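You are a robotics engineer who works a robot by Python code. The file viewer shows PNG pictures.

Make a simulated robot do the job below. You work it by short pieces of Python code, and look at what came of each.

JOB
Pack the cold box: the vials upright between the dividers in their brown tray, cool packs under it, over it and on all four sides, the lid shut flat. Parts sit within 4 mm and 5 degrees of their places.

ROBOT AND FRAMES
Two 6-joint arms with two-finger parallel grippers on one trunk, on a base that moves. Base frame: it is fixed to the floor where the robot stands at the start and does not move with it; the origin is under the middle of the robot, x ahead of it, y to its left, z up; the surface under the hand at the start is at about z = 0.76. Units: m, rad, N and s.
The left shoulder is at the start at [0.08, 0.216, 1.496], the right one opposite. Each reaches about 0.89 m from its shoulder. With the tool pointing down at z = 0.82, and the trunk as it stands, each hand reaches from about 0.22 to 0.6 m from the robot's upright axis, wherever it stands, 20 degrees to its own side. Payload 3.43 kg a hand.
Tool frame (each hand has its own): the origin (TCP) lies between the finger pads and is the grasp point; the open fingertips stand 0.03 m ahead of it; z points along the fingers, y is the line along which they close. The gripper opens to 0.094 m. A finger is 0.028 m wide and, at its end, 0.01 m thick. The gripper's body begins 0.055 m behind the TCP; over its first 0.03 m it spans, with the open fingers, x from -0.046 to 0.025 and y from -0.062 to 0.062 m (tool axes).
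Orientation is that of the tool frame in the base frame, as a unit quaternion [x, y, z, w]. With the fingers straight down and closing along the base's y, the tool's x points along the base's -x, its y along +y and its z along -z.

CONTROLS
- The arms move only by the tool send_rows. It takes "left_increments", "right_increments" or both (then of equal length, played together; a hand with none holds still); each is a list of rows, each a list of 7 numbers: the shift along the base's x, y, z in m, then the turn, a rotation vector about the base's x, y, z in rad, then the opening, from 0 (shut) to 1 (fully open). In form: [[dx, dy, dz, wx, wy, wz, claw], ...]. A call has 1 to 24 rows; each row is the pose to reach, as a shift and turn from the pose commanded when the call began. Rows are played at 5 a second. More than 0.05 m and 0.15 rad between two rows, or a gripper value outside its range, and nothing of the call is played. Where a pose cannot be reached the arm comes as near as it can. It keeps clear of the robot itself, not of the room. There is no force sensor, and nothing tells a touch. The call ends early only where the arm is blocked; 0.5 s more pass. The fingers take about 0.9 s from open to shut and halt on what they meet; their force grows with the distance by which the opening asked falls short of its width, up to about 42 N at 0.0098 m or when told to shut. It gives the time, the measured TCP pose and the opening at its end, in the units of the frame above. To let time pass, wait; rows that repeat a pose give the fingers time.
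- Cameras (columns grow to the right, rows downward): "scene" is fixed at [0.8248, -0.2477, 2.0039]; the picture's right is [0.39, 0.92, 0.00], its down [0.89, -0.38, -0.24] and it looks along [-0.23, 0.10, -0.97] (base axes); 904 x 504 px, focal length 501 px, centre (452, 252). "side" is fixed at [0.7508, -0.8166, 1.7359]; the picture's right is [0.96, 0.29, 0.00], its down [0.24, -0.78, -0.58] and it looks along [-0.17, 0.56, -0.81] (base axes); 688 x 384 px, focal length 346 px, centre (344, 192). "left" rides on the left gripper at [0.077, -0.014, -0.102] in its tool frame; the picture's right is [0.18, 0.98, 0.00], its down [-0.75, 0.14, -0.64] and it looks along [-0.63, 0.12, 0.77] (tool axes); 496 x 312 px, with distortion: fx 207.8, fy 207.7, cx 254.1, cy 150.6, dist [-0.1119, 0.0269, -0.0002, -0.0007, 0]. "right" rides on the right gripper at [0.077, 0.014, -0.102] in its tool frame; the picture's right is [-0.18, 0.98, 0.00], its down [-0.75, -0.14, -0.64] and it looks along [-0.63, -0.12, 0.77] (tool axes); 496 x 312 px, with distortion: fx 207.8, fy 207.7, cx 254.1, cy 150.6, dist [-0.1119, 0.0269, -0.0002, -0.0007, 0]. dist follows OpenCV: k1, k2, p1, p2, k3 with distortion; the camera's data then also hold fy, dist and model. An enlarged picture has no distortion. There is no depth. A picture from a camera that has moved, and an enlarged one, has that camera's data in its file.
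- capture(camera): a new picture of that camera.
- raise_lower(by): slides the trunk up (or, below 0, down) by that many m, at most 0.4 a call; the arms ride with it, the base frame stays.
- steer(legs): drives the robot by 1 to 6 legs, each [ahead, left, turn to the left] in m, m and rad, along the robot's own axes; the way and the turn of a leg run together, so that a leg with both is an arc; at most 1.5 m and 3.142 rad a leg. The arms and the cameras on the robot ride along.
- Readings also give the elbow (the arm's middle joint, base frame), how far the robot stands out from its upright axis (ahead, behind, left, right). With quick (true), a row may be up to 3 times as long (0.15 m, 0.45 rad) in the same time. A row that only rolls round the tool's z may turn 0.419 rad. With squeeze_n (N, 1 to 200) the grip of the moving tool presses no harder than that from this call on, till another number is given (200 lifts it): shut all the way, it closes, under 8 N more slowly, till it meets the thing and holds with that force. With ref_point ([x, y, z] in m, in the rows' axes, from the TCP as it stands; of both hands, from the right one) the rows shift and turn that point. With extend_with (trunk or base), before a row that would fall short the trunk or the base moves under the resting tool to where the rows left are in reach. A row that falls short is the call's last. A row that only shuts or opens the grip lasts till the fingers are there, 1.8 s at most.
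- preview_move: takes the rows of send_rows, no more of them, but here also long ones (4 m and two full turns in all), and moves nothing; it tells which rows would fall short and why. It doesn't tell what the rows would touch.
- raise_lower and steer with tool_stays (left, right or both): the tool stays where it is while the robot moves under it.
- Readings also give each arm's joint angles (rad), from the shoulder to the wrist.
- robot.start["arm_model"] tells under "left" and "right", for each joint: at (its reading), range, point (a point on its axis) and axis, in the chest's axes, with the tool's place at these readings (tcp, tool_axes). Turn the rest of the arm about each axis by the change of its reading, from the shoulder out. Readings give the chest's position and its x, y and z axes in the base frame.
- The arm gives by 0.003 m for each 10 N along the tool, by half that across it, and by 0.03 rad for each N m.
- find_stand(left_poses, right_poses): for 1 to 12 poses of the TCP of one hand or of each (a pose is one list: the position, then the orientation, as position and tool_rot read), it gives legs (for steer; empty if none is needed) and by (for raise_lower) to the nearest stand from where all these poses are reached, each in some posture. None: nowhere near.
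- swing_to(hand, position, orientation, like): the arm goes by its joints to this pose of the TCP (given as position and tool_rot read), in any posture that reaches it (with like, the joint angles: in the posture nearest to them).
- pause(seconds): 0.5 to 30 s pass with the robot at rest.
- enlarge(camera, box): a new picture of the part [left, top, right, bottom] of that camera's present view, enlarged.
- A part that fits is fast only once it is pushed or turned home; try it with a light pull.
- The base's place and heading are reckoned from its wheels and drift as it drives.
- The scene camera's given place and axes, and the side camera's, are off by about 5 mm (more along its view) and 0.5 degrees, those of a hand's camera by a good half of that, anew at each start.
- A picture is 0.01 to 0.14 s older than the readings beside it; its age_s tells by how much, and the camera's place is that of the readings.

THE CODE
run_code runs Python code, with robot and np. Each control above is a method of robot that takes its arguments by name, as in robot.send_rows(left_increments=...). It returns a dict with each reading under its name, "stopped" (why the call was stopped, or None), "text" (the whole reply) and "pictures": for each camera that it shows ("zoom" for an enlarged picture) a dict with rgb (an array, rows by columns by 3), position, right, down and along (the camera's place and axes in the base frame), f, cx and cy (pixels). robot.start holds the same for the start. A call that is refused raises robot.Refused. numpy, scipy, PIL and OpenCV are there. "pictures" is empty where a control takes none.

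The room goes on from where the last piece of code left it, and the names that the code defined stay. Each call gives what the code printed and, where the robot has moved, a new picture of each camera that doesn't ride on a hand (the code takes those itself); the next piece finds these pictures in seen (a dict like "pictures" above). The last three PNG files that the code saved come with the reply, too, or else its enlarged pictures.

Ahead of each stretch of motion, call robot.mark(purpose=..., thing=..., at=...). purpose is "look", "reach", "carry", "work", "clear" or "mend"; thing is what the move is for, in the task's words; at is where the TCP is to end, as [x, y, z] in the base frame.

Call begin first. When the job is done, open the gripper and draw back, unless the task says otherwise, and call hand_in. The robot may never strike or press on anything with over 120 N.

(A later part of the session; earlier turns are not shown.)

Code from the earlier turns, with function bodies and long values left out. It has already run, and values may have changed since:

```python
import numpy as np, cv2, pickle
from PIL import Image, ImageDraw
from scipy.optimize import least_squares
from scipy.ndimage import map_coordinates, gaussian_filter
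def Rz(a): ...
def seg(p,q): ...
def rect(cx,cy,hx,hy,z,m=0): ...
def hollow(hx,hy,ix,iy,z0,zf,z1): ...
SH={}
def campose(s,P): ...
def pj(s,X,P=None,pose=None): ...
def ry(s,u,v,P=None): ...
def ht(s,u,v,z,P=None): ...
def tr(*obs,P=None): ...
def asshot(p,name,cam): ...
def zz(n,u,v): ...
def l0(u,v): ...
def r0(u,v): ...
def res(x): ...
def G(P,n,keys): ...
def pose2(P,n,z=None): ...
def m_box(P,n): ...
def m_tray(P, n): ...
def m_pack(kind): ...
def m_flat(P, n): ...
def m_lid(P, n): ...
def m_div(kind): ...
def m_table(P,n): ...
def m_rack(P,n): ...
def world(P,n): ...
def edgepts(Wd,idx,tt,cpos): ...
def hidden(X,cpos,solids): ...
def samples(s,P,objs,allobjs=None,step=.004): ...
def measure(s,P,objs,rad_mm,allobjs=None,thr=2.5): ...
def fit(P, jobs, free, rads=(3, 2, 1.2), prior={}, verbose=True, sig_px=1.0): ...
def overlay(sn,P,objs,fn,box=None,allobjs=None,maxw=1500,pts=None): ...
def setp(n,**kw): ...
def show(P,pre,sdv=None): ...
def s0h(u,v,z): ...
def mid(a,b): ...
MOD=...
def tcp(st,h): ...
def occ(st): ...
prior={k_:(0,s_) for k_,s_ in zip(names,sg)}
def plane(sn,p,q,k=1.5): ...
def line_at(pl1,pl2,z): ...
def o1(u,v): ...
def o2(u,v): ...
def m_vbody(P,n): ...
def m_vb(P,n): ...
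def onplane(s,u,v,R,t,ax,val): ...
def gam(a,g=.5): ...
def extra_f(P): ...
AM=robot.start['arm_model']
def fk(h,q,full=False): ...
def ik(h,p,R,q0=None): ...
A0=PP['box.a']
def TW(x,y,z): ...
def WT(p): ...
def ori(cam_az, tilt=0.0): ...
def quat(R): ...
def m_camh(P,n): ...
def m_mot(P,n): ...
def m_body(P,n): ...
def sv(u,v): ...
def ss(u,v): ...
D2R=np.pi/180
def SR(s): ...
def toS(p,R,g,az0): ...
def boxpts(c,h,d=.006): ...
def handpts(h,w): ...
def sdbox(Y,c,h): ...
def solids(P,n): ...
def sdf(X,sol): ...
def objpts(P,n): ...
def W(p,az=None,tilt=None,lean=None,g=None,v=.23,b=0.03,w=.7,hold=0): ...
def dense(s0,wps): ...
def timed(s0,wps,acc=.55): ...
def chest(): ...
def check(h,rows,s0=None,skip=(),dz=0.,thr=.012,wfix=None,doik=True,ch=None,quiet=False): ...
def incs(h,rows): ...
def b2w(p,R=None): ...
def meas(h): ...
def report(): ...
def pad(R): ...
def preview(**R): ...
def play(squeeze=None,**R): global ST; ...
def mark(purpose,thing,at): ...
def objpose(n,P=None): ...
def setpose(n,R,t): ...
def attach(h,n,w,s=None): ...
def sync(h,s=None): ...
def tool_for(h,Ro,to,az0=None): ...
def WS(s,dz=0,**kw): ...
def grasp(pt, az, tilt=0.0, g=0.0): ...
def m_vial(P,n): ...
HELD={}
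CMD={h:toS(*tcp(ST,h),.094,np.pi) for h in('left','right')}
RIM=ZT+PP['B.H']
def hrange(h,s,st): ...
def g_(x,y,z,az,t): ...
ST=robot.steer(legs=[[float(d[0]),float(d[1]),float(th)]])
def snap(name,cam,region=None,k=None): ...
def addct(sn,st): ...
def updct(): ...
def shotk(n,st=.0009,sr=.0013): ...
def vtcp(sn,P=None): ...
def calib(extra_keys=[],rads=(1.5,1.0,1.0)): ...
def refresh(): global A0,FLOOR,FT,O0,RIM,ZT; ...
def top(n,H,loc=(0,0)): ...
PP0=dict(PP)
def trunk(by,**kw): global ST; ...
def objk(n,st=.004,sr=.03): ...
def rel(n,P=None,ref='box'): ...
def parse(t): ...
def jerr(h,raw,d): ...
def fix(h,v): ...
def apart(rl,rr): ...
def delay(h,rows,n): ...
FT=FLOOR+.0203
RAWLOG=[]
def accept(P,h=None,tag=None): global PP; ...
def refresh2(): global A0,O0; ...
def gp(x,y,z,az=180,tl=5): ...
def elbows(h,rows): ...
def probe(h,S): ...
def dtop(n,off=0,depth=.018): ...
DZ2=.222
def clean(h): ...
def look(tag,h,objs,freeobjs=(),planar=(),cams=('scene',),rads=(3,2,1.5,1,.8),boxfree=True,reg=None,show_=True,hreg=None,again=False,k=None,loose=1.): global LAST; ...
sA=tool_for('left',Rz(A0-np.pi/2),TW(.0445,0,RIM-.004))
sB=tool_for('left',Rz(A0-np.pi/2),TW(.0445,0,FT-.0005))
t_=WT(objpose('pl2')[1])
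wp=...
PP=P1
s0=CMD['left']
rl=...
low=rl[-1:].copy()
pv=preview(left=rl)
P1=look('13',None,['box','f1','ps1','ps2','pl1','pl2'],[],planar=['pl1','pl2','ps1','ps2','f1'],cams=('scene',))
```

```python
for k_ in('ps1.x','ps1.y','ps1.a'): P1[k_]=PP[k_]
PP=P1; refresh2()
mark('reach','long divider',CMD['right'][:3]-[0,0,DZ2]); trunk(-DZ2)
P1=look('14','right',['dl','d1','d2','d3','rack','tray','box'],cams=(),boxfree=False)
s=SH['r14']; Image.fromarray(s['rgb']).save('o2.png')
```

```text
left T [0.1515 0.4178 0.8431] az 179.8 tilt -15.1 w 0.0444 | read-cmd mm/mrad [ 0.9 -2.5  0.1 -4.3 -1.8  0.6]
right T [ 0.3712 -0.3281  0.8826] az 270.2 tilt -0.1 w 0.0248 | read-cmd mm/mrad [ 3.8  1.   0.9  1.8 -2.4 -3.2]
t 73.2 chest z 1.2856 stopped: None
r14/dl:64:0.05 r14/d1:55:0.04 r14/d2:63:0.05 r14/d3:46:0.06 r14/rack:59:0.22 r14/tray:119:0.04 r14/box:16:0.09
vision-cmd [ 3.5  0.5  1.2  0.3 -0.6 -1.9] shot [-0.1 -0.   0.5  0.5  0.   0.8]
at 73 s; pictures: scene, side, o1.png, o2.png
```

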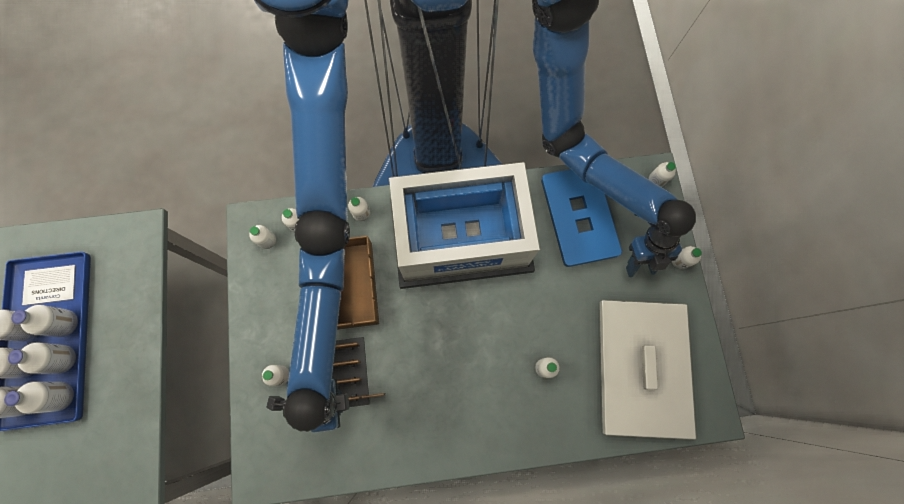

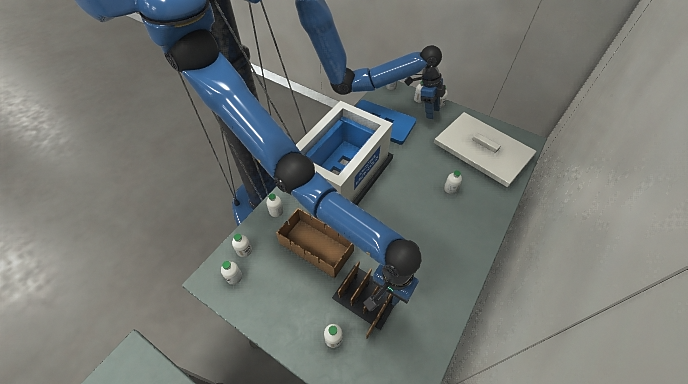

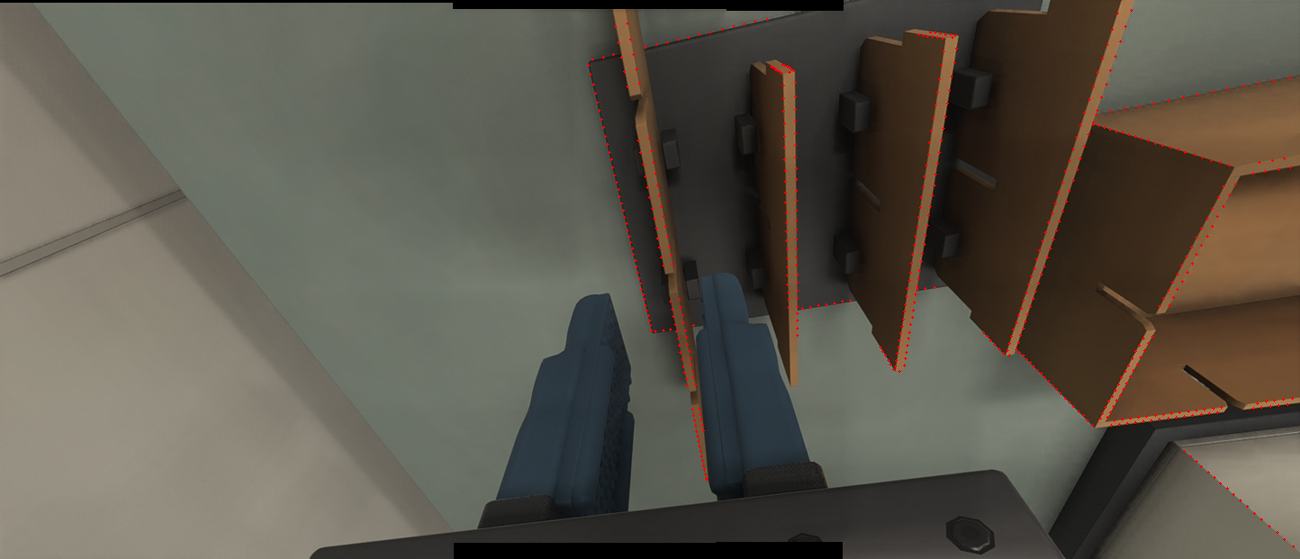

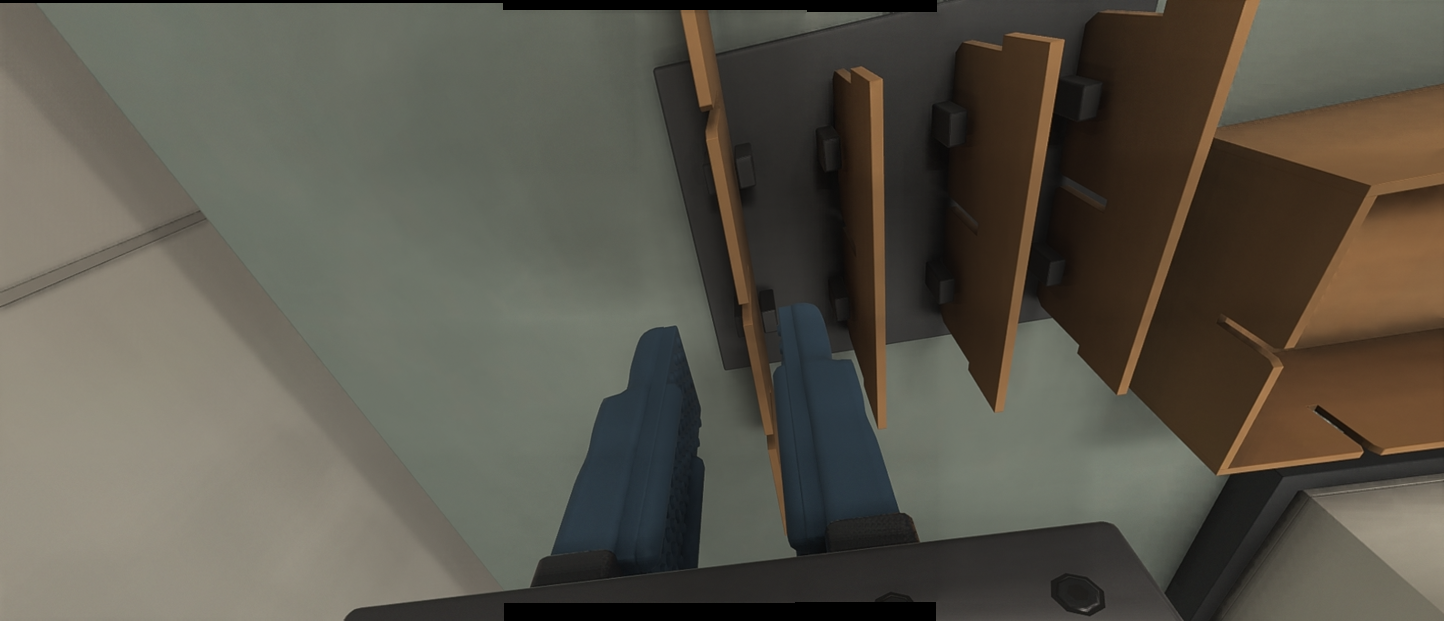

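```python
accept(P1,'right','14')
CPN,RCN=b2w(np.array([.1865,.002,0]),Rz(-.2817))
def jac(h,q):
    T,R=fk(h,q); J=np.zeros((6,7))
    for j in (0,1,3,4,5,6):
        q2=q.copy(); q2[j]+=1e-5; T2,R2=fk(h,q2); J[:3,j]=RCN@(T2-T)/1e-5; J[3:,j]=RCN@cv2.Rodrigues(R2@R.T)[0].ravel()/1e-5
    return J
MASS={'f':.7,'ps':.28,'pl':.4,'d':.02,'v':.13,'t':.2,'l':.15}
def mass(n): return 0 if n is None else MASS.get(n[:2],MASS.get(n[0]))
def prep(h):
    out=[]; q=None
    for L in RAWLOG:
        if h not in L['rows']: continue
        if 'Q'+h not in L:
            Q=[]; q=np.array(L['q'][h])
            for s in L['rows'][h][::-1]:
                q,e=ik(h,(s[:3]-CPN-[0,0,L['ch']])@RCN,RCN.T@SR(s),q); Q.append(q)
            L['Q'+h]=np.array(Q[::-1]); L['J'+h]=jac(h,L['Q'+h][-1])
        s=L['rows'][h][-1]; m=L['meas'][h]
        out.append((L['Q'+h],L['J'+h],np.r_[m[:3]-s[:3],cv2.Rodrigues(SR(m)@SR(s).T)[0].ravel()],L))
    return out
DATA={h:prep(h) for h in CMD}
def simerr(D,b):
    e=np.zeros(7); qp=None; E=[]
    for Q,J,y,L in D:
        for q in Q:
            if qp is not None: e=np.clip(e-(q-qp),-b,b)
            qp=q
        E.append(e.copy())
    return E
def resb(x):
    b=np.zeros(7); b[[0,1,3,4,5,6]]=np.abs(x[:6]); r=[]
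    for i,h in enumerate(CMD):
        for (Q,J,y,L),e in zip(DATA[h],simerr(DATA[h],b)):
            r.append((J@e+x[6+6*i:12+6*i]-y)/np.r_[[.001]*3,[.002]*3])
    return np.concatenate(r)
so=least_squares(resb,np.r_[[.003]*6,np.zeros(12)],x_scale=.001,loss='soft_l1'); print(so.x*1000); print(so.fun.reshape(-1,6).std(0))
x0=so.x.copy(); x0[:6]=0; print(resb(x0).reshape(-1,6).std(0))
for h in CMD:
    for (Q,J,y,L) in DATA[h]:
        dq=np.linalg.lstsq(J,y-np.r_[so.x[6:12] if h=='left' else so.x[12:18]],rcond=None)[0]
        print(h,np.round(y*1000,1),'| e',np.round(dq[[0,1,3,4,5,6]]*1000,1),'| last dq',np.round((Q[-1]-Q[max(0,len(Q)-5)])[[0,1,3,4,5,6]]*1000).astype(int),L['held'].get(h))
```

```text
[ 1.7589  0.     -0.4176  1.3775 -0.      0.0051  0.9627 -1.1881 -2.5713  4.0382 -2.2564  1.1052  2.33   -0.2282 -0.6675 -1.9907  0.495   0.6654]
[0.7069 0.9331 0.9107 1.1606 1.8845 0.8117]
[0.8938 0.9933 0.9052 1.1361 1.8918 0.869 ]
left [ 1.8 -0.4 -1.5  3.3  0.9  0.6] | e [ 1.4  1.2  1.  -0.4 -1.4 -0. ] | last dq [  -3   28 -176   -2  150    6] None
left [ 1.7 -2.2 -2.   7.7 -6.2  1.5] | e [-0.3  1.9  0.   0.5  1.5  0. ] | last dq [-275 -243  138  -84   71  256] ps2
left [ 0.3 -0.5 -3.3  3.1 -4.6  2.9] | e [ 0.1 -1.  -1.1  0.1 -0.3 -0. ] | last dq [   0    9 -102   -5   92   17] ps2
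left [-1.  -1.7 -2.7  8.3 -1.3  0.4] | e [-4.  -1.4  0.8  2.8 -1.4  0. ] | last dq [ 50 -26  27  -4  -3 -50] None
left [ 2.2  0.8 -3.6  6.3 -1.1  0.4] | e [ 4.4 -0.7 -2.6 -2.6  0.6 -0. ] | last dq [-38  35 -41   2   9  37] None
left [ 1.1  0.3 -2.5  3.9  5.8 -1.9] | e [ 2.2  1.6 -1.5 -1.5  1.4 -0. ] | last dq [  0   3 -36   2  32 -10] None
left [ 0.1 -2.  -0.5  4.   2.4  3.8] | e [ 0.8 -4.7 11.1  1.7 -6.4  0. ] | last dq [  -2   14 -138   13  127  -35] None
left [ 1.9 -1.6 -2.1  0.7 -8.3  1.3] | e [ 0.7  1.7 -0.5 -0.5  1.1 -2.1] | last dq [-238   85 -143    8   34  -84] pl2
left [ 1.4 -1.7 -4.3  0.5 -7.   1.4] | e [-1.1  2.5 -7.6 -1.1  4.7 -0. ] | last dq [  0   4 -84   2  76 -26] pl2
left [ 1.5 -1.  -2.7  1.7 -2.4  1.6] | e [ 1.1  0.4 -0.8 -0.7  0.7 -0. ] | last dq [   0   17 -121    0  105   -1] None
left [-0.1 -2.4 -2.   6.2 -2.5 -1.6] | e [-2.7 -1.9  5.  -1.6 -4.4  0. ] | last dq [ 170  204 -209  -30   59  202] None
right [ 2.4  1.3 -0.7 -1.7 -0.   1.6] | e [-3.3  0.8 -0.7  2.4  0.7 -0. ] | last dq [  0   5 -92  -2  86  14] ps1
right [ 3.8 -1.6  0.1 -3.1  3.6  4.4] | e [-1.3  3.4 -3.  -0.1  3.9  0. ] | last dq [ 200  278 -316   67   16 -192] None
right [ 1.6 -0.5 -0.4 -2.1  7.2 -0. ] | e [ 1.5 -0.3  1.3 -0.4 -1.  -0. ] | last dq [  -1  -18 -103    2  117  -27] None
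right [ 1.6 -0.2 -1.4 -3.7 -1.9 -1.3] | e [-0.7 -1.  -1.4  0.3 -0.1 -0. ] | last dq [-275   79 -119    7   27  -51] pl1
right [ 2.9  0.7  0.7  1.5 -1.8 -1. ] | e [-1.5 -1.4  4.3  1.6  3.7 -0. ] | last dq [   0    6 -100    4   90  -27] pl1
right [ 2.9  0.6 -1.3 -1.5  0.2  1.4] | e [-1.5 -0.9 -0.4  0.5  3.   0. ] | last dq [  49  272 -440  -54  173  -65] None
at 73 s; pictures: none, as the robot has not moved
```

```python
gR=grasp(dtop('dl'),PP['dl.a']+np.pi,0,.024); gR[:3]+=Rz(A0)@[.0005,0,0]
rr=timed(CMD['right'],[WS(gR,v=.08,hold=1),W(None,g=0)]); check('right',rr[:-1])
mark('reach','long divider',gR); play(right=rr)
attach('right','dl',.003,CMD['right']); assert ST['right_gripper_width']<.005
mark('carry','long divider',CMD['right'][:3]+[0,0,.103]); trunk(.103)
P1=look('15','right',['dl','d1','d2','d3','rack','tray'],['dl'],cams=(),boxfree=False); rel('dl',P1,'tray')
```

```text
right: 4 rows; tip-dl 8.9@2
   ik err 232.6@0 ext 0.681..0.681 q6 min -0.749@0 q7 3.00..3.00 q5 1.10..1.21 q1 0.34..0.38 q2 0.93
left T [0.1511 0.4178 0.8426] az 179.7 tilt -15.2 w 0.0444 | read-cmd mm/mrad [ 0.5 -2.4 -0.4 -4.7 -3.5 -1.7]
right T [ 0.3693 -0.3307  0.8418] az 270.2 tilt -0.1 w 0.0022 | read-cmd mm/mrad [ 0.9 -0.8  0.1  1.8 -2.4 -3.2]
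t 75.0 chest z 1.2855 stopped: None
left T [0.1513 0.4173 0.9446] az 179.8 tilt -15.1 w 0.0444 | read-cmd mm/mrad [ 0.6 -2.9 -1.4 -4.3 -1.8  0.6]
right T [ 0.3681 -0.3303  0.9422] az 270.2 tilt -0.1 w 0.0021 | read-cmd mm/mrad [-0.1 -0.  -2.5  1.8 -2.4 -3.2]
t 76.9 chest z 1.3887 stopped: None
r15/dl:24:0.02 r15/d1:31:0.07 r15/d2:30:0.07 r15/d3:39:0.04 r15/rack:36:0.51 r15/tray:151:0.11
vision-cmd [-3.   0.4 -2.3  0.6 -0.8 -3.6] shot [ 1.2 -0.   1.   0.3 -0.7  0.9]
in-hand change (sigmas) [ 0.1 -0.3 -0.2 -0.   0.1 -0.2]
dl in tray mm [268.4 -47.8 106.2] yaw,pitch,roll deg [90.07  0.07  0.21]
at 77 s; pictures: scene, side, o1.png
```

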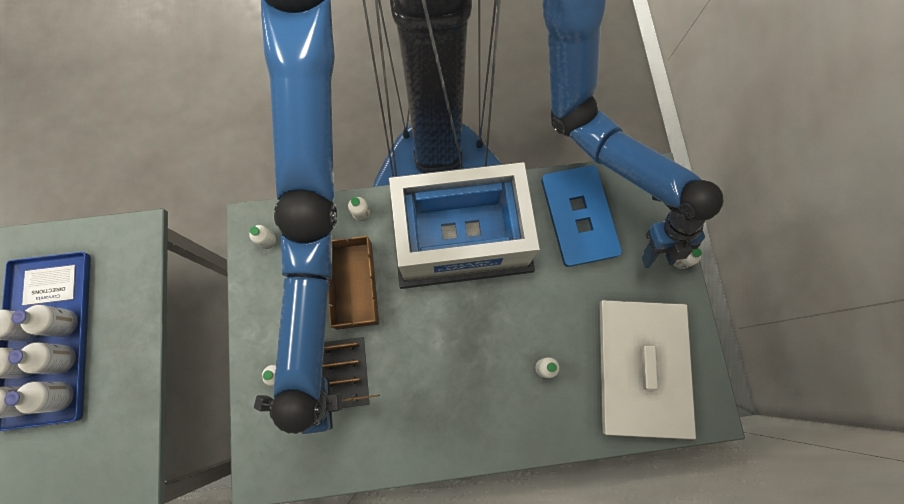

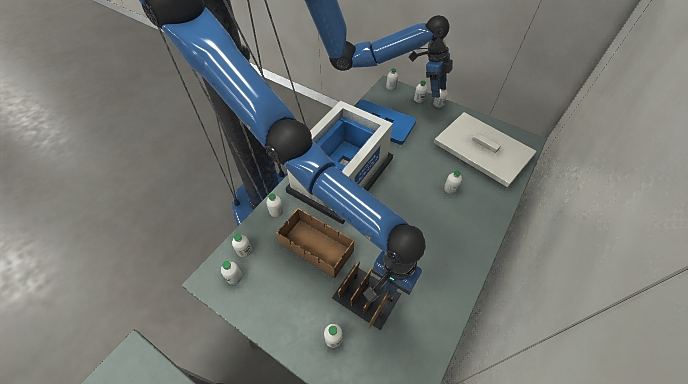

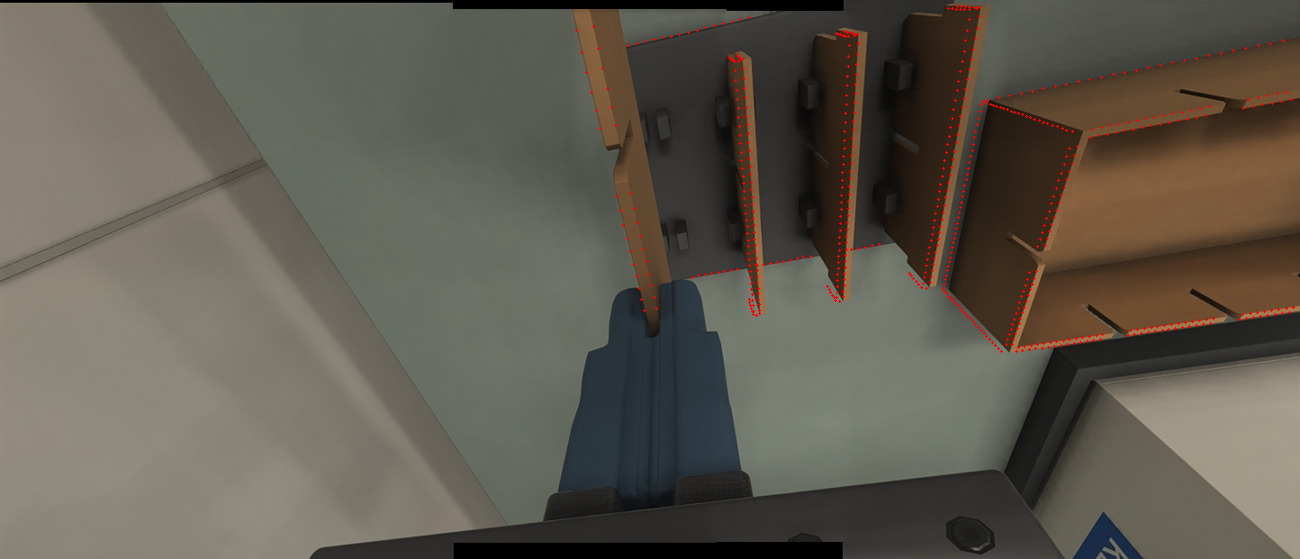

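```python
def ik(h,p,R,q0=None,_ik=ik):
    if q0 is None:
        m=AM[h]; sh=np.array(m['point'][1]); w=p-R[:,2]*.205-sh; a=np.arctan2(w[1],w[0]); cx=np.arctan2(-R[1,0],-R[0,0]); s=1 if h=='left' else -1
        q0=np.array([np.clip(s*a,-1.8,1.8),.2,0,1.5,0,-1.6,np.clip(s*((cx-a+np.pi)%(2*np.pi)-np.pi),-2.99,2.99)])
    return _ik(h,p,R,q0)
def pseg(p,q,n): return (np.array(p,float),np.array(q,float),0.,np.array(n,float),np.zeros(3))
def m_tray(P,n):
    hx,hy,w,H,sp,sw,sd,si=G(P,'T','hx hy w H sp sw sd si'); R,t=pose2(P,n); E=[]; xs=[-hx,-sp,0,sp,hx]
    for s in(-1,1):
        for yy,d in((hy,-s),(hy-w,s)):
            for i in range(4): E.append(pseg((xs[i]+.005,s*yy,H),(xs[i+1]-.005,s*yy,H),(0,d,0)))
        for xx,d in((hx,-s),(hx-w,s)):
            E+=[pseg((s*xx,-hy+.004,H),(s*xx,-.005,H),(d,0,0)),pseg((s*xx,.005,H),(s*xx,hy-.004,H),(d,0,0))]
        for q in(-1,1):
            for x in xs[1:4]:
                E+=[pseg((x+q*sw,s*(hy-.0002-k*.0013),H),(x+q*sw,s*(hy-.0015-k*.0013),H),(q,0,0)) for k in(0,1)]
            E+=[pseg((s*(hx-.0002-k*.0013),q*sw,H),(s*(hx-.0015-k*.0013),q*sw,H),(0,q,0)) for k in(0,1)]
    E+=rect(0,0,hx,hy,0)+[seg((a*hx,b*hy,0),(a*hx,b*hy,H)) for a in(-1,1) for b in(-1,1)]
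    return R,t,E,hollow(hx,hy,hx-w,hy-w,0,0.003,H)
def m_div(kind):
    def f(P,n):
        hx=P[kind+'.hx']; hy,H,sw=G(P,'D','hy H sw'); R,t=pose2(P,n); E=[]
        if n+'.z' not in P: t=t+[0,0,P['D.z0']]
        xs=[-hx,hx] if kind=='DS' else [-hx-.004,-P['T.sp'],0,P['T.sp'],hx+.004]; m=0.001 if kind=='DS' else .005
        for s in(-1,1):
            for i in range(len(xs)-1): E.append(pseg((xs[i]+m,s*hy,H),(xs[i+1]-m,s*hy,H),(0,-s,0)))
            E+=[pseg((s*hx,-.0013+k*.0013,H),(s*hx,k*.0013,H),(-s,0,0)) for k in(0,1)]
            if kind=='DL':
                for x in xs[1:4]: E+=[pseg((x+s*sw,-.0013+k*.0013,H),(x+s*sw,k*.0013,H),(s,0,0)) for k in(0,1)]
            for q in(-1,1): E.append(seg((s*hx,q*hy,H-.018),(s*hx,q*hy,H)))
        return R,t,E,[((0,0,H/2+.001),(hx-.003,hy,H/2-.001)),((0,0,H-.01),(hx,hy,.01))]
    return f
MOD['tray']=m_tray; MOD['dl']=m_div('DL')
for n in('d1','d2','d3'): MOD[n]=m_div('DS')
setp('T',si=.002,sw=.0037); setp('D',sw=.0037)
def measure(s,P,objs,rad_mm,allobjs=None,thr=2.5):
    if 'g' not in s: s['g']=gaussian_filter(s['rgb'].astype(np.float32),(0.7,0.7,0))
    out={}; pose=campose(s,P)
    for n,(idx,tt,U,T,mpp) in samples(s,P,objs,allobjs).items():
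        N=np.c_[-T[:,1],T[:,0]]; rad=np.maximum(rad_mm*1e-3/mpp,2.0); Rm=int(np.ceil(rad.max()))+1; o=np.arange(-Rm,Rm+.01,.5); al=np.array([-2,0,2.])
        Wd=world(P,n); X=edgepts(Wd,idx,tt,pose[0])[0]; pol=(Wd[2][idx]==0)&(np.abs(Wd[3][idx]).sum(1)>0); sgn=np.sign(np.sum((pj(s,X+Wd[3][idx]*1e-4,pose=pose)-U)*N,1))
        Q=U[:,None,None,:]+o[None,:,None,None]*N[:,None,None,:]+al[None,None,:,None]*T[:,None,None,:]-0.5
        V=np.stack([map_coordinates(s['g'][...,c],[Q[...,1],Q[...,0]],order=1,mode='nearest') for c in range(3)],-1).mean(2)
        dV=V[:,2:]-V[:,:-2]; g=np.linalg.norm(dV,axis=-1); oo=o[1:-1]
        f=(dV[...,1]-dV[...,0]) if n[0]=='v' else (dV[...,0]-.6*dV[...,2])
        g=np.where(pol[:,None],np.maximum(f*sgn[:,None],0)*1.5,g)
        loc=np.zeros_like(g,bool); loc[:,1:-1]=(g[:,1:-1]>=g[:,:-2])&(g[:,1:-1]>g[:,2:])
        sc_=np.sqrt(g)*loc*(np.abs(oo)[None]<=rad[:,None])*np.exp(-.5*(oo[None]/(rad[:,None]*.8))**2)*(g>thr)
        j=sc_.argmax(1).clip(1,g.shape[1]-2); ii=np.arange(len(j)); ok=sc_.max(1)>0
        a,b,c=g[ii,j-1],g[ii,j],g[ii,j+1]; off=oo[j]+.5*np.clip((a-c)/(2*(a-2*b+c)-1e-9),-1,1)
        if ok.any(): out[n]=(idx[ok],tt[ok],(U+N*off[:,None])[ok],N[ok],mpp[ok])
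    return out
Pi={k_:v for k_,v in PP.items() if not k_.startswith(('dl.',))}; Pi.update({k_:v for k_,v in PP0.items() if k_.startswith('dl.')})
ob=['tray','dl','d1','d2','d3']; hs=['r0','r1','r2','r6','r14']
ks=['T.hx','T.hy','T.w','T.H','T.sp','T.sw','D.sw','D.H','D.hy','DS.hx','DL.hx']+[f'{n}.{k_}' for n in ob for k_ in 'xya']+sum([shotk(n) for n in hs],[])
pr={k_:v for k_,v in prior.items() if k_[0] in 'lr' and k_[1].isdigit()}
Pj,sdv=fit(Pi,[(n,ob,ob+['box']) for n in ['s0','d0','s1']+hs],ks,rads=(1.5,1,.8,.6),prior=pr,verbose=False); show(Pj,'T D DS DL tray dl d1 d2 d3',sdv)
for k_ in ks:
    if not k_.startswith('dl.'): PP[k_]=Pj[k_]
P1=look('15','right',['dl','d1','d2','d3','rack','tray'],['dl'],cams=(),boxfree=False,again=True,rads=(5,3,2,1.5,1,.8)); rel('dl',P1,'tray')
overlay('r1',Pj,ob,'o2.png',box=(650,0,1000,470))
```

```text
T {'hx': '0.1047~0.1', 'hy': '0.0531~0.1', 'w': '0.0030~0.1', 'H': '0.0703~0.2', 'sp': '0.0516~0.1', 'sw': '0.0034~0.1', 'sd': 0.025, 'si': 0.002}
D {'hy': '0.0016~0.0', 'H': '0.0654~0.2', 'z0': 0.005, 'sw': '0.0033~0.1'}
DS {'hx': '0.0528~0.1'}
DL {'hx': '0.1043~0.2'}
tray {'x': '0.5244~0.1', 'y': '-0.3725~0.1', 'a': '-0.2764~0.7'}
dl {'x': '0.7723~0.1', 'y': '-0.4920~0.1', 'a': '1.2945~0.9'}
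d1 {'x': '0.6567~0.1', 'y': '-0.4590~0.2', 'a': '1.2941~1.9'}
d2 {'x': '0.6952~0.1', 'y': '-0.4700~0.1', 'a': '1.2938~1.9'}
d3 {'x': '0.7338~0.1', 'y': '-0.4810~0.2', 'a': '1.2935~2.0'}
r15/dl:26:0.09 r15/d1:61:0.04 r15/d2:65:0.03 r15/d3:66:0.06 r15/rack:36:0.55 r15/tray:218:0.05
vision-cmd [-0.2 -0.4 -2.2  0.5 -0.9 -2.7] shot [-1.6  0.4  1.3 -0.  -1.4  0.4]
in-hand change (sigmas) [-0.3 -0.1 -0.2 -0.   0.1 -0.1]
dl in tray mm [271.3 -47.1 106.1] yaw,pitch,roll deg [90.03  0.04  0.16]
at 77 s; pictures: o1.png, o2.png
```

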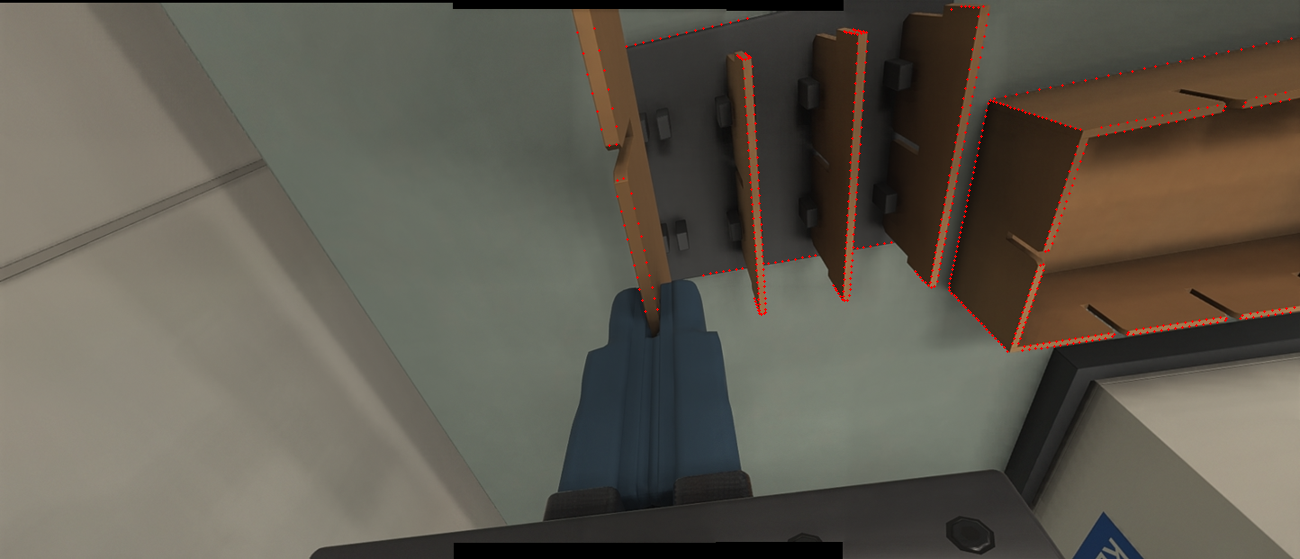

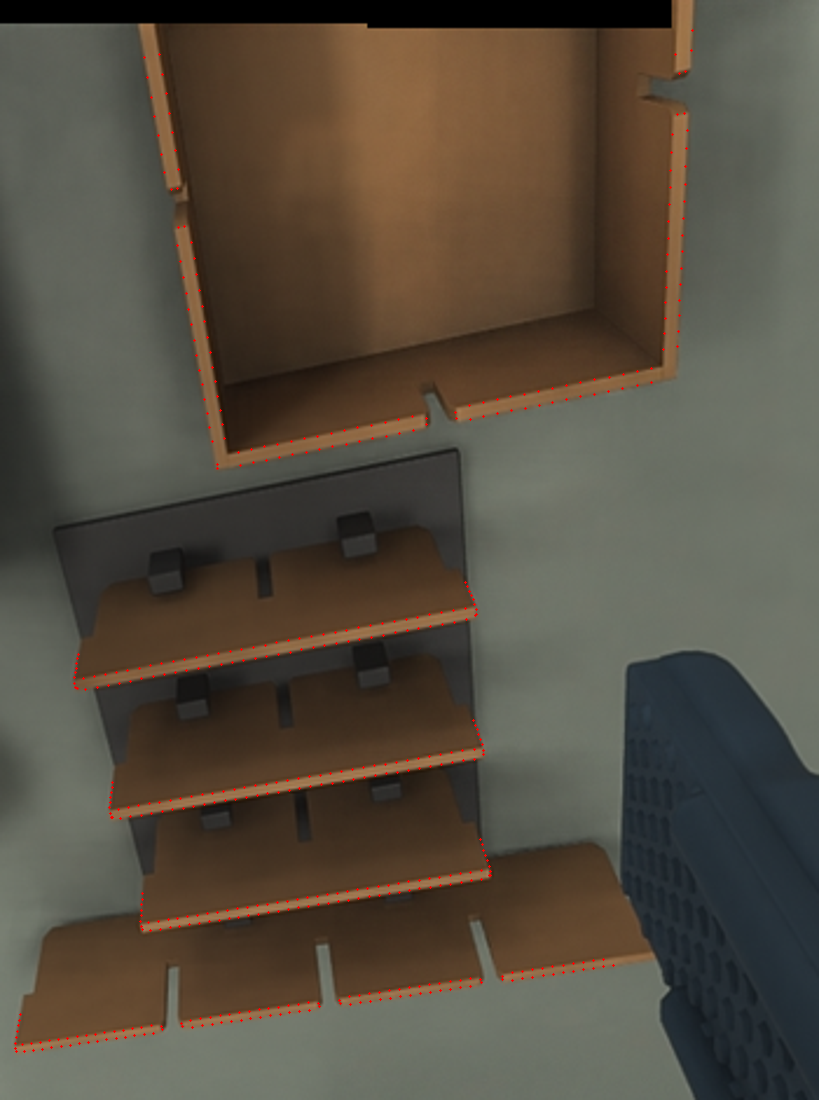

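```python
accept(P1,'right','15')
def trayT(x,y,z,a=0.):
    R,t=objpose('tray'); return R@Rz(a),t+R@np.array([x,y,z])
TH=PP['T.H']; ZIN=TH-PP['D.H']   # model z of a seated divider
sR=tool_for('right',*trayT(0,0,TH+.002+.004),az0=A0+np.pi); print(WT(sR[:3]),(sR[3]-A0)/D2R)
s0=CMD['right']
rr=timed(s0,[W(TW(.17,-.295,.928),az=sR[3]+.35,b=.05),WS(sR,.006,b=.004),WS(sR,v=.04)]); check('right',rr,thr=.025); pv=preview(right=rr); print(pv)
```

```text
[ 0.096  -0.2833  0.9127] 180.0627223654473
right: 14 rows; held-tray 8.0@13, held-d1 21.5@10
   ik err 0.0@6 ext 0.441..0.668 q6 min -1.991@12 q7 -1.70..-0.15 q5 0.00..0.00 q1 0.15..0.16 q2 0.02
every row is in reach
at 77 s; pictures: scene, side
```

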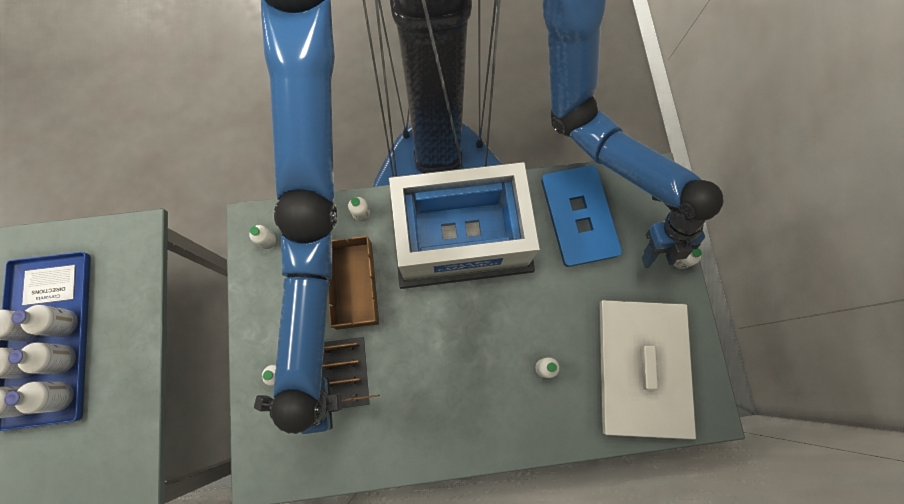

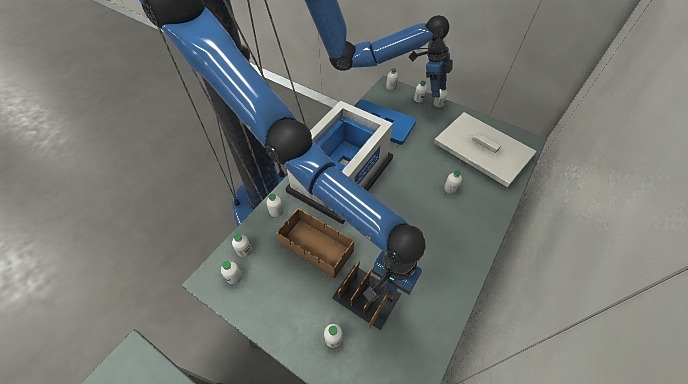

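```python
mark('carry','long divider',sR); play(right=rr)
RT={'scene':(305,215,400,335),'side':(272,175,362,280)}
P1=look('16','right',['dl','d1','d2','d3','tray'],['dl'],cams=('scene','side'),reg=RT,rads=(4,3,2,1.5,1,.8)); rel('dl',P1,'tray')
```

```text
left T [0.1516 0.4174 0.9451] az 179.7 tilt -15.1 w 0.0444 | read-cmd mm/mrad [ 0.9 -2.9 -0.9 -4.6 -1.5 -1.4]
right T [ 0.0969 -0.2834  0.9131] az 180.0 tilt 0.2 w 0.0021 | read-cmd mm/mrad [ 0.8 -0.3  0.4 -1.   5.3  2.4]
t 80.0 chest z 1.3887 stopped: None
r16/dl:29:0.06 r16/tray:141:0.05 s16_/dl:37:0.04 s16_/tray:298:0.04 d16_/dl:53:0.06 d16_/d1:36:0.08 d16_/d2:23:0.05 d16_/d3:7:0.06 d16_/tray:328:0.07
vision-cmd [-0.3  0.4  0.5 -3.2  2.6  3.7] shot [-1.2  0.1  0.2 -0.1 -0.4 -0.4]
in-hand change (sigmas) [ 0.  -0.2 -0.3 -0.  -0.1 -0.5]
dl in tray mm [-0.5  0.  77.4] yaw,pitch,roll deg [-0.11  0.04 -0.21]
at 80 s; pictures: scene, side, o1.png, o2.png, o3.png
```

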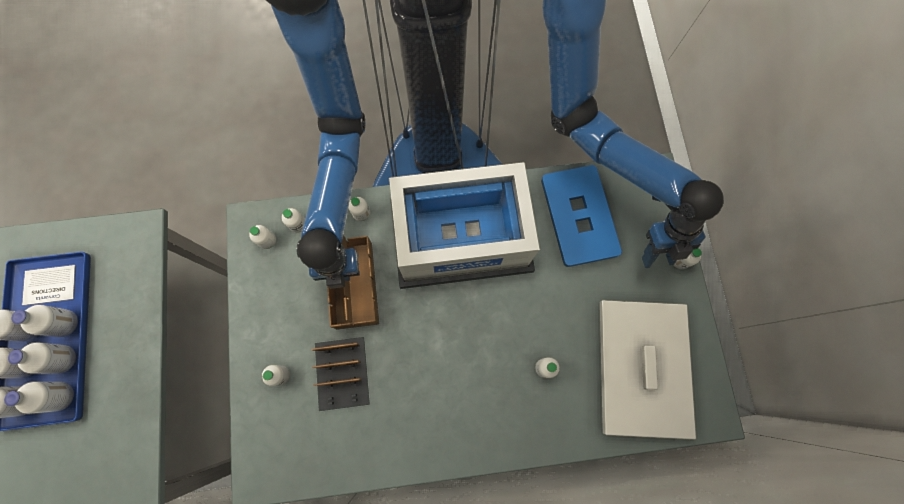

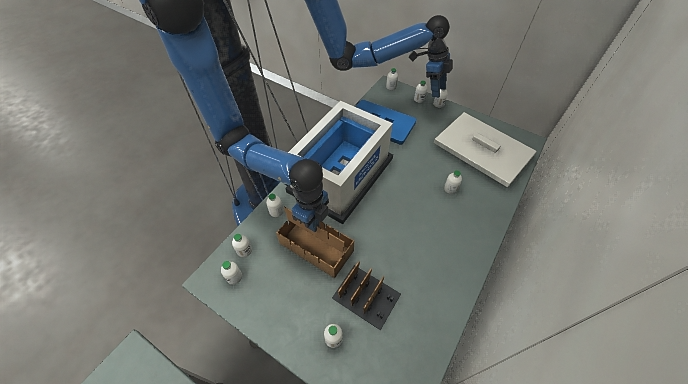

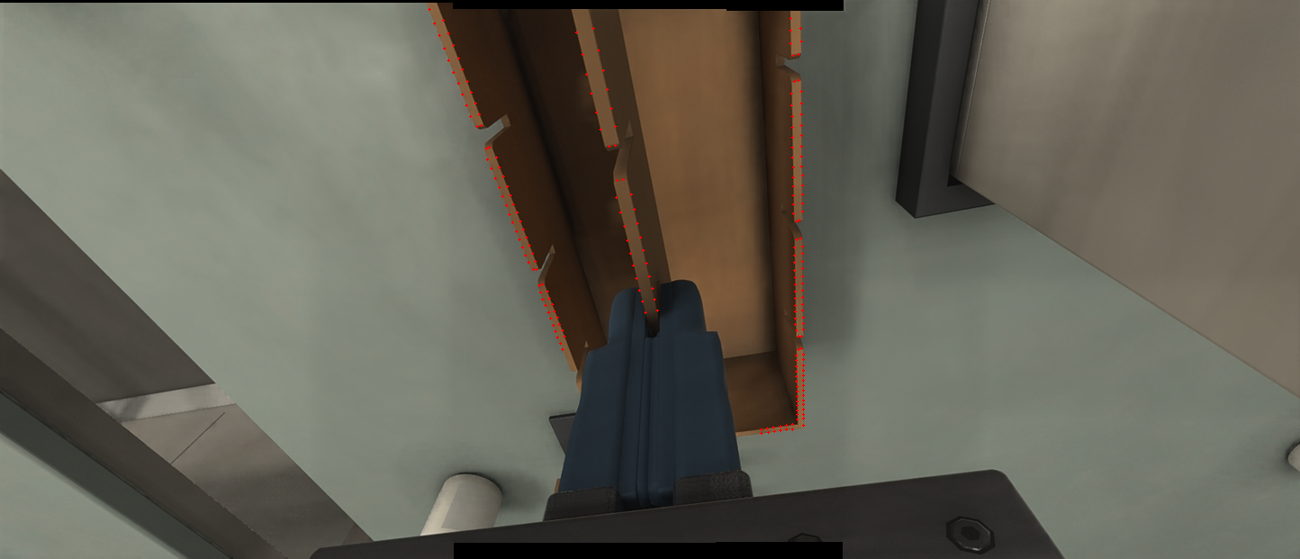

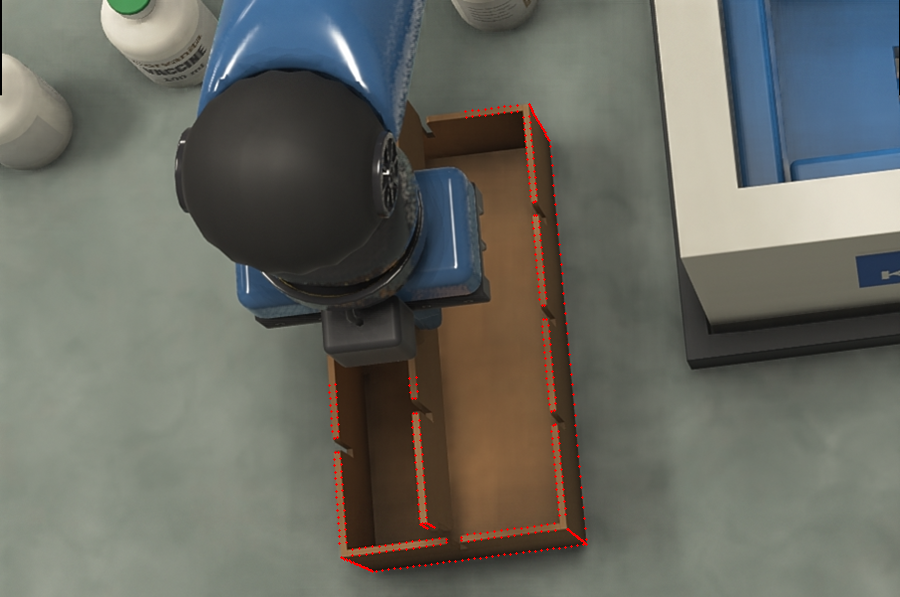

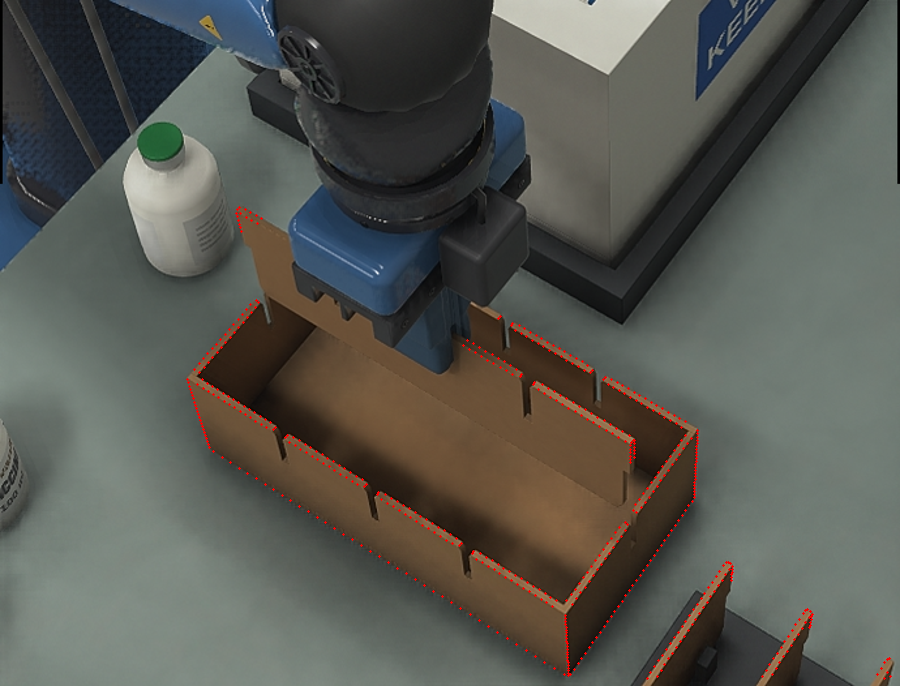

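```python
accept(P1,'right','16')
sA=tool_for('right',*trayT(0,0,TH-.004)); sB=tool_for('right',*trayT(0,0,ZIN-.0007))
rr=timed(CMD['right'],[WS(sA,v=.03,b=.002),WS(sB,.034,v=.08,b=.002),WS(sB,.02,v=.035,b=.002),WS(sB,v=.04)]); print(len(rr))
mark('carry','long divider',sB); play(right=rr)
P1=look('17','right',['dl','d1','d2','d3','tray'],['dl'],planar=['tray'],cams=('scene','side'),reg=RT,rads=(3,2,1.5,1,.8)); rel('dl',P1,'tray'); print(ZIN); rel('tray',P1); rel('tray')
```

```text
9
left T [0.1507 0.4191 0.9451] az 179.8 tilt -15.2 w 0.0444 | read-cmd mm/mrad [ 0.5 -1.  -0.9 -4.4 -3.8  0.3]
right T [ 0.0973 -0.2837  0.8405] az 180.4 tilt -0.1 w 0.0021 | read-cmd mm/mrad [ 1.1 -0.7  0.5  6.4 -2.  -2.4]
t 82.1 chest z 1.3888 stopped: None
r17/dl:29:0.07 r17/tray:114:0.05 s17_/dl:32:0.06 s17_/tray:291:0.04 d17_/dl:48:0.05 d17_/d1:36:0.07 d17_/d2:23:0.05 d17_/d3:7:0.05 d17_/tray:319:0.06
vision-cmd [-0.1 -0.3  0.5  5.5 -1.4 -0.5] shot [-0.3  0.8 -0.2 -0.3 -0.2  0.2]
in-hand change (sigmas) [ 0.  -0.2 -0.2 -0.  -0.   0.1]
dl in tray mm [ 0.1 -0.3  5.1] yaw,pitch,roll deg [-0.05 -0.12  0.03]
0.004895145875435825
tray in box mm [  96.6 -283.3    0. ] yaw,pitch,roll deg [0.35 0.   0.  ]
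tray in box mm [  96.6 -283.3    0. ] yaw,pitch,roll deg [0.07 0.   0.  ]
at 82 s; pictures: scene, side, o1.png, o2.png, o3.png
```

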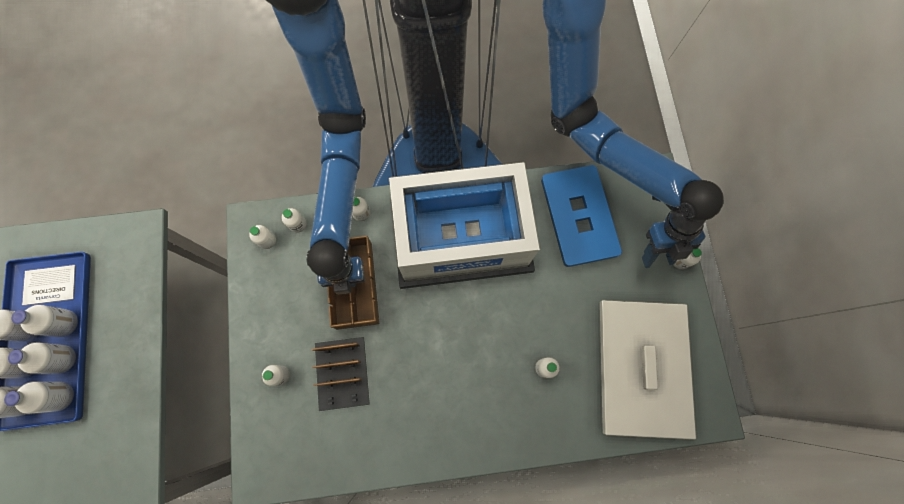

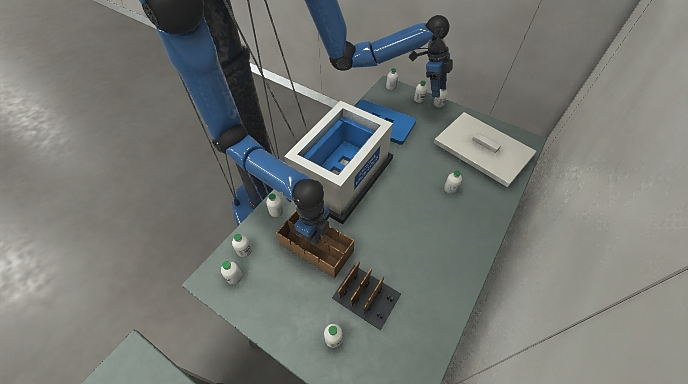

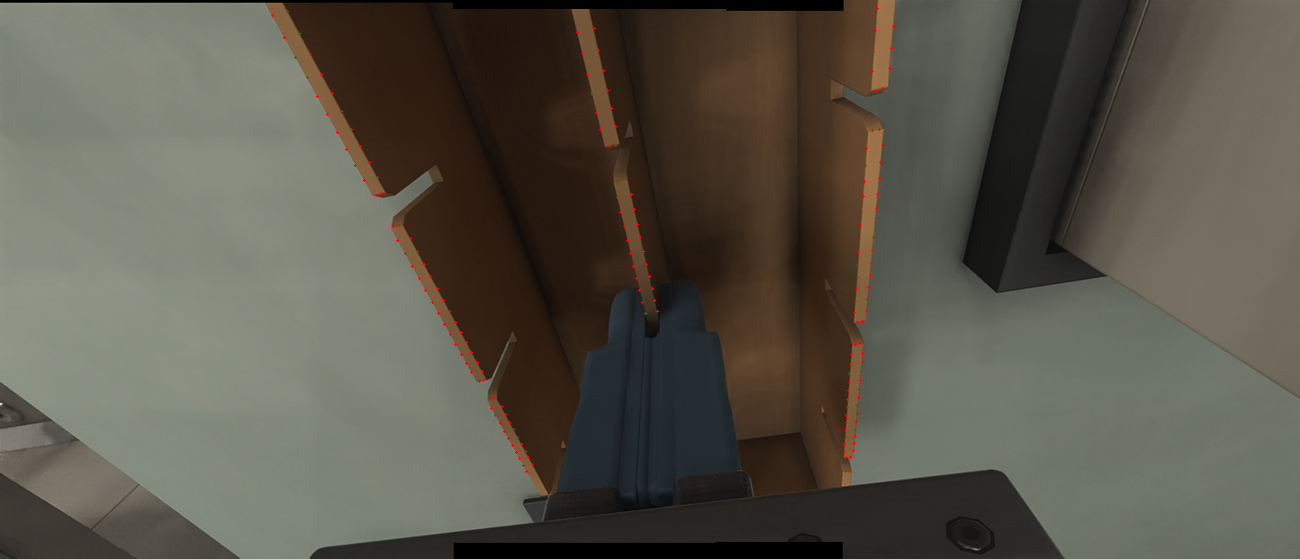

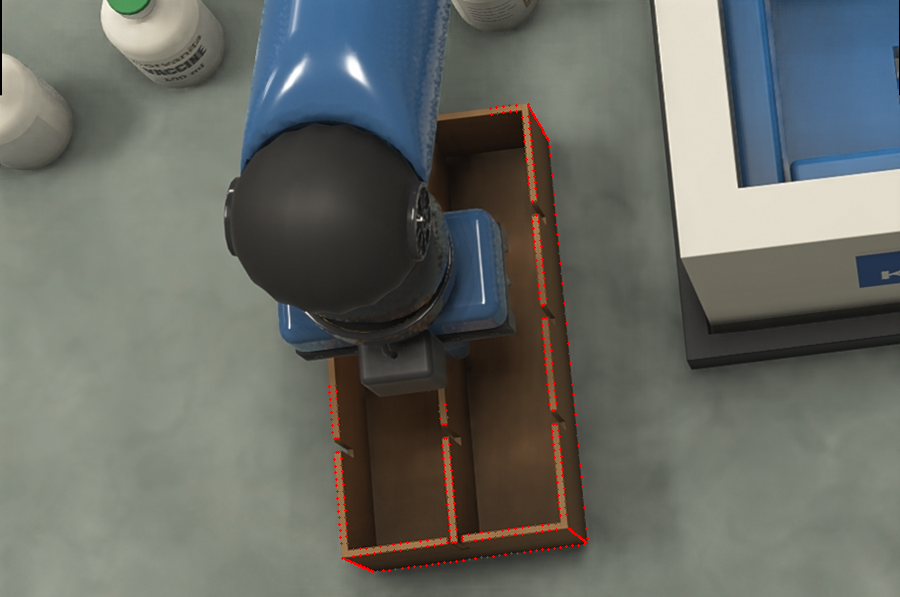

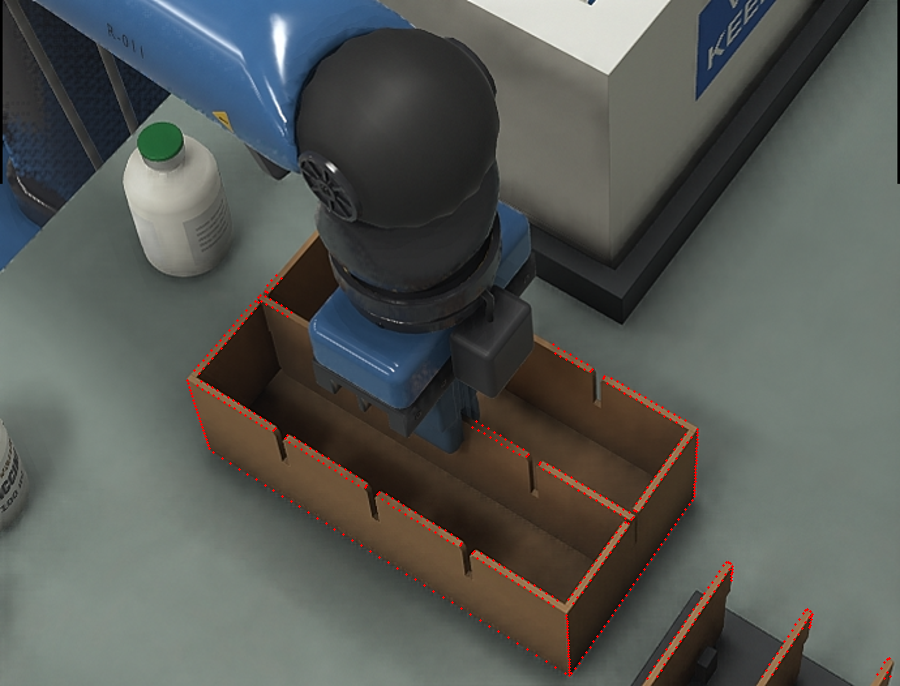

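```python
accept(P1,'right','17'); HELD.pop('right'); setpose('dl',*trayT(0,0,ZIN))
def to_div(n):
    g=grasp(dtop(n,.025),PP[n+'.a']+np.pi,0,.022); s0=CMD['right']
    r=timed(s0,[W(None,g=.022),W(s0[:3]+[0,0,.048],b=.018,v=.15),WS(g,.046,b=.018),WS(g,v=.08,hold=1),W(None,g=0)]); check('right',r[1:-1],s0=r[0],thr=.012); return g,r
def carry_div(n,x):
    s=tool_for('right',*trayT(x,0,TH+.002+.004,np.pi/2)); s0=CMD['right']
    r=timed(s0,[W(s0[:3]+[0,0,.025],v=.1,b=.002),W(s0[:3]+[0,0,.094],b=.012,v=.16),WS(s,.0075,b=.005,v=.2),WS(s,v=.04)]); check('right',r[2:],s0=r[1],thr=.015); return s,r
g,rr=to_div('d1'); pv=preview(right=rr); print(pv); assert 'every row' in pv
mark('reach','short divider',g); play(right=rr); assert ST['right_gripper_width']<.005
attach('right','d1',.003,CMD['right'])
sR,rr=carry_div('d1',-PP['T.sp']); pv=preview(right=rr); print(pv)
```

```text
right: 16 rows; tip-dl 9.2@1, tip-d1 9.4@14
   ik err 0.0@13 ext 0.466..0.610 q6 min -1.890@2 q7 -1.72..-0.16 q5 0.00..0.00 q1 0.14..0.15 q2 -0.01
every row is in reach
left T [0.1508 0.4191 0.945 ] az 179.7 tilt -15.2 w 0.0444 | read-cmd mm/mrad [ 0.6 -1.1 -1.  -4.7 -3.5 -1.7]
right T [ 0.2488 -0.3031  0.8426] az 270.0 tilt -0.4 w 0.0016 | read-cmd mm/mrad [ 1.8  1.8  1.  -0.8 -6.8 -2.4]
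t 87.2 chest z 1.3887 stopped: None
right: 9 rows; held-tray 8.0@8, held-dl 8.3@8
   ik err 0.8@6 ext 0.399..0.579 q6 min -2.007@6 q7 -1.72..-1.67 q5 0.00..0.00 q1 0.09..0.14 q2 -0.12
every row is in reach
at 87 s; pictures: scene, side
```

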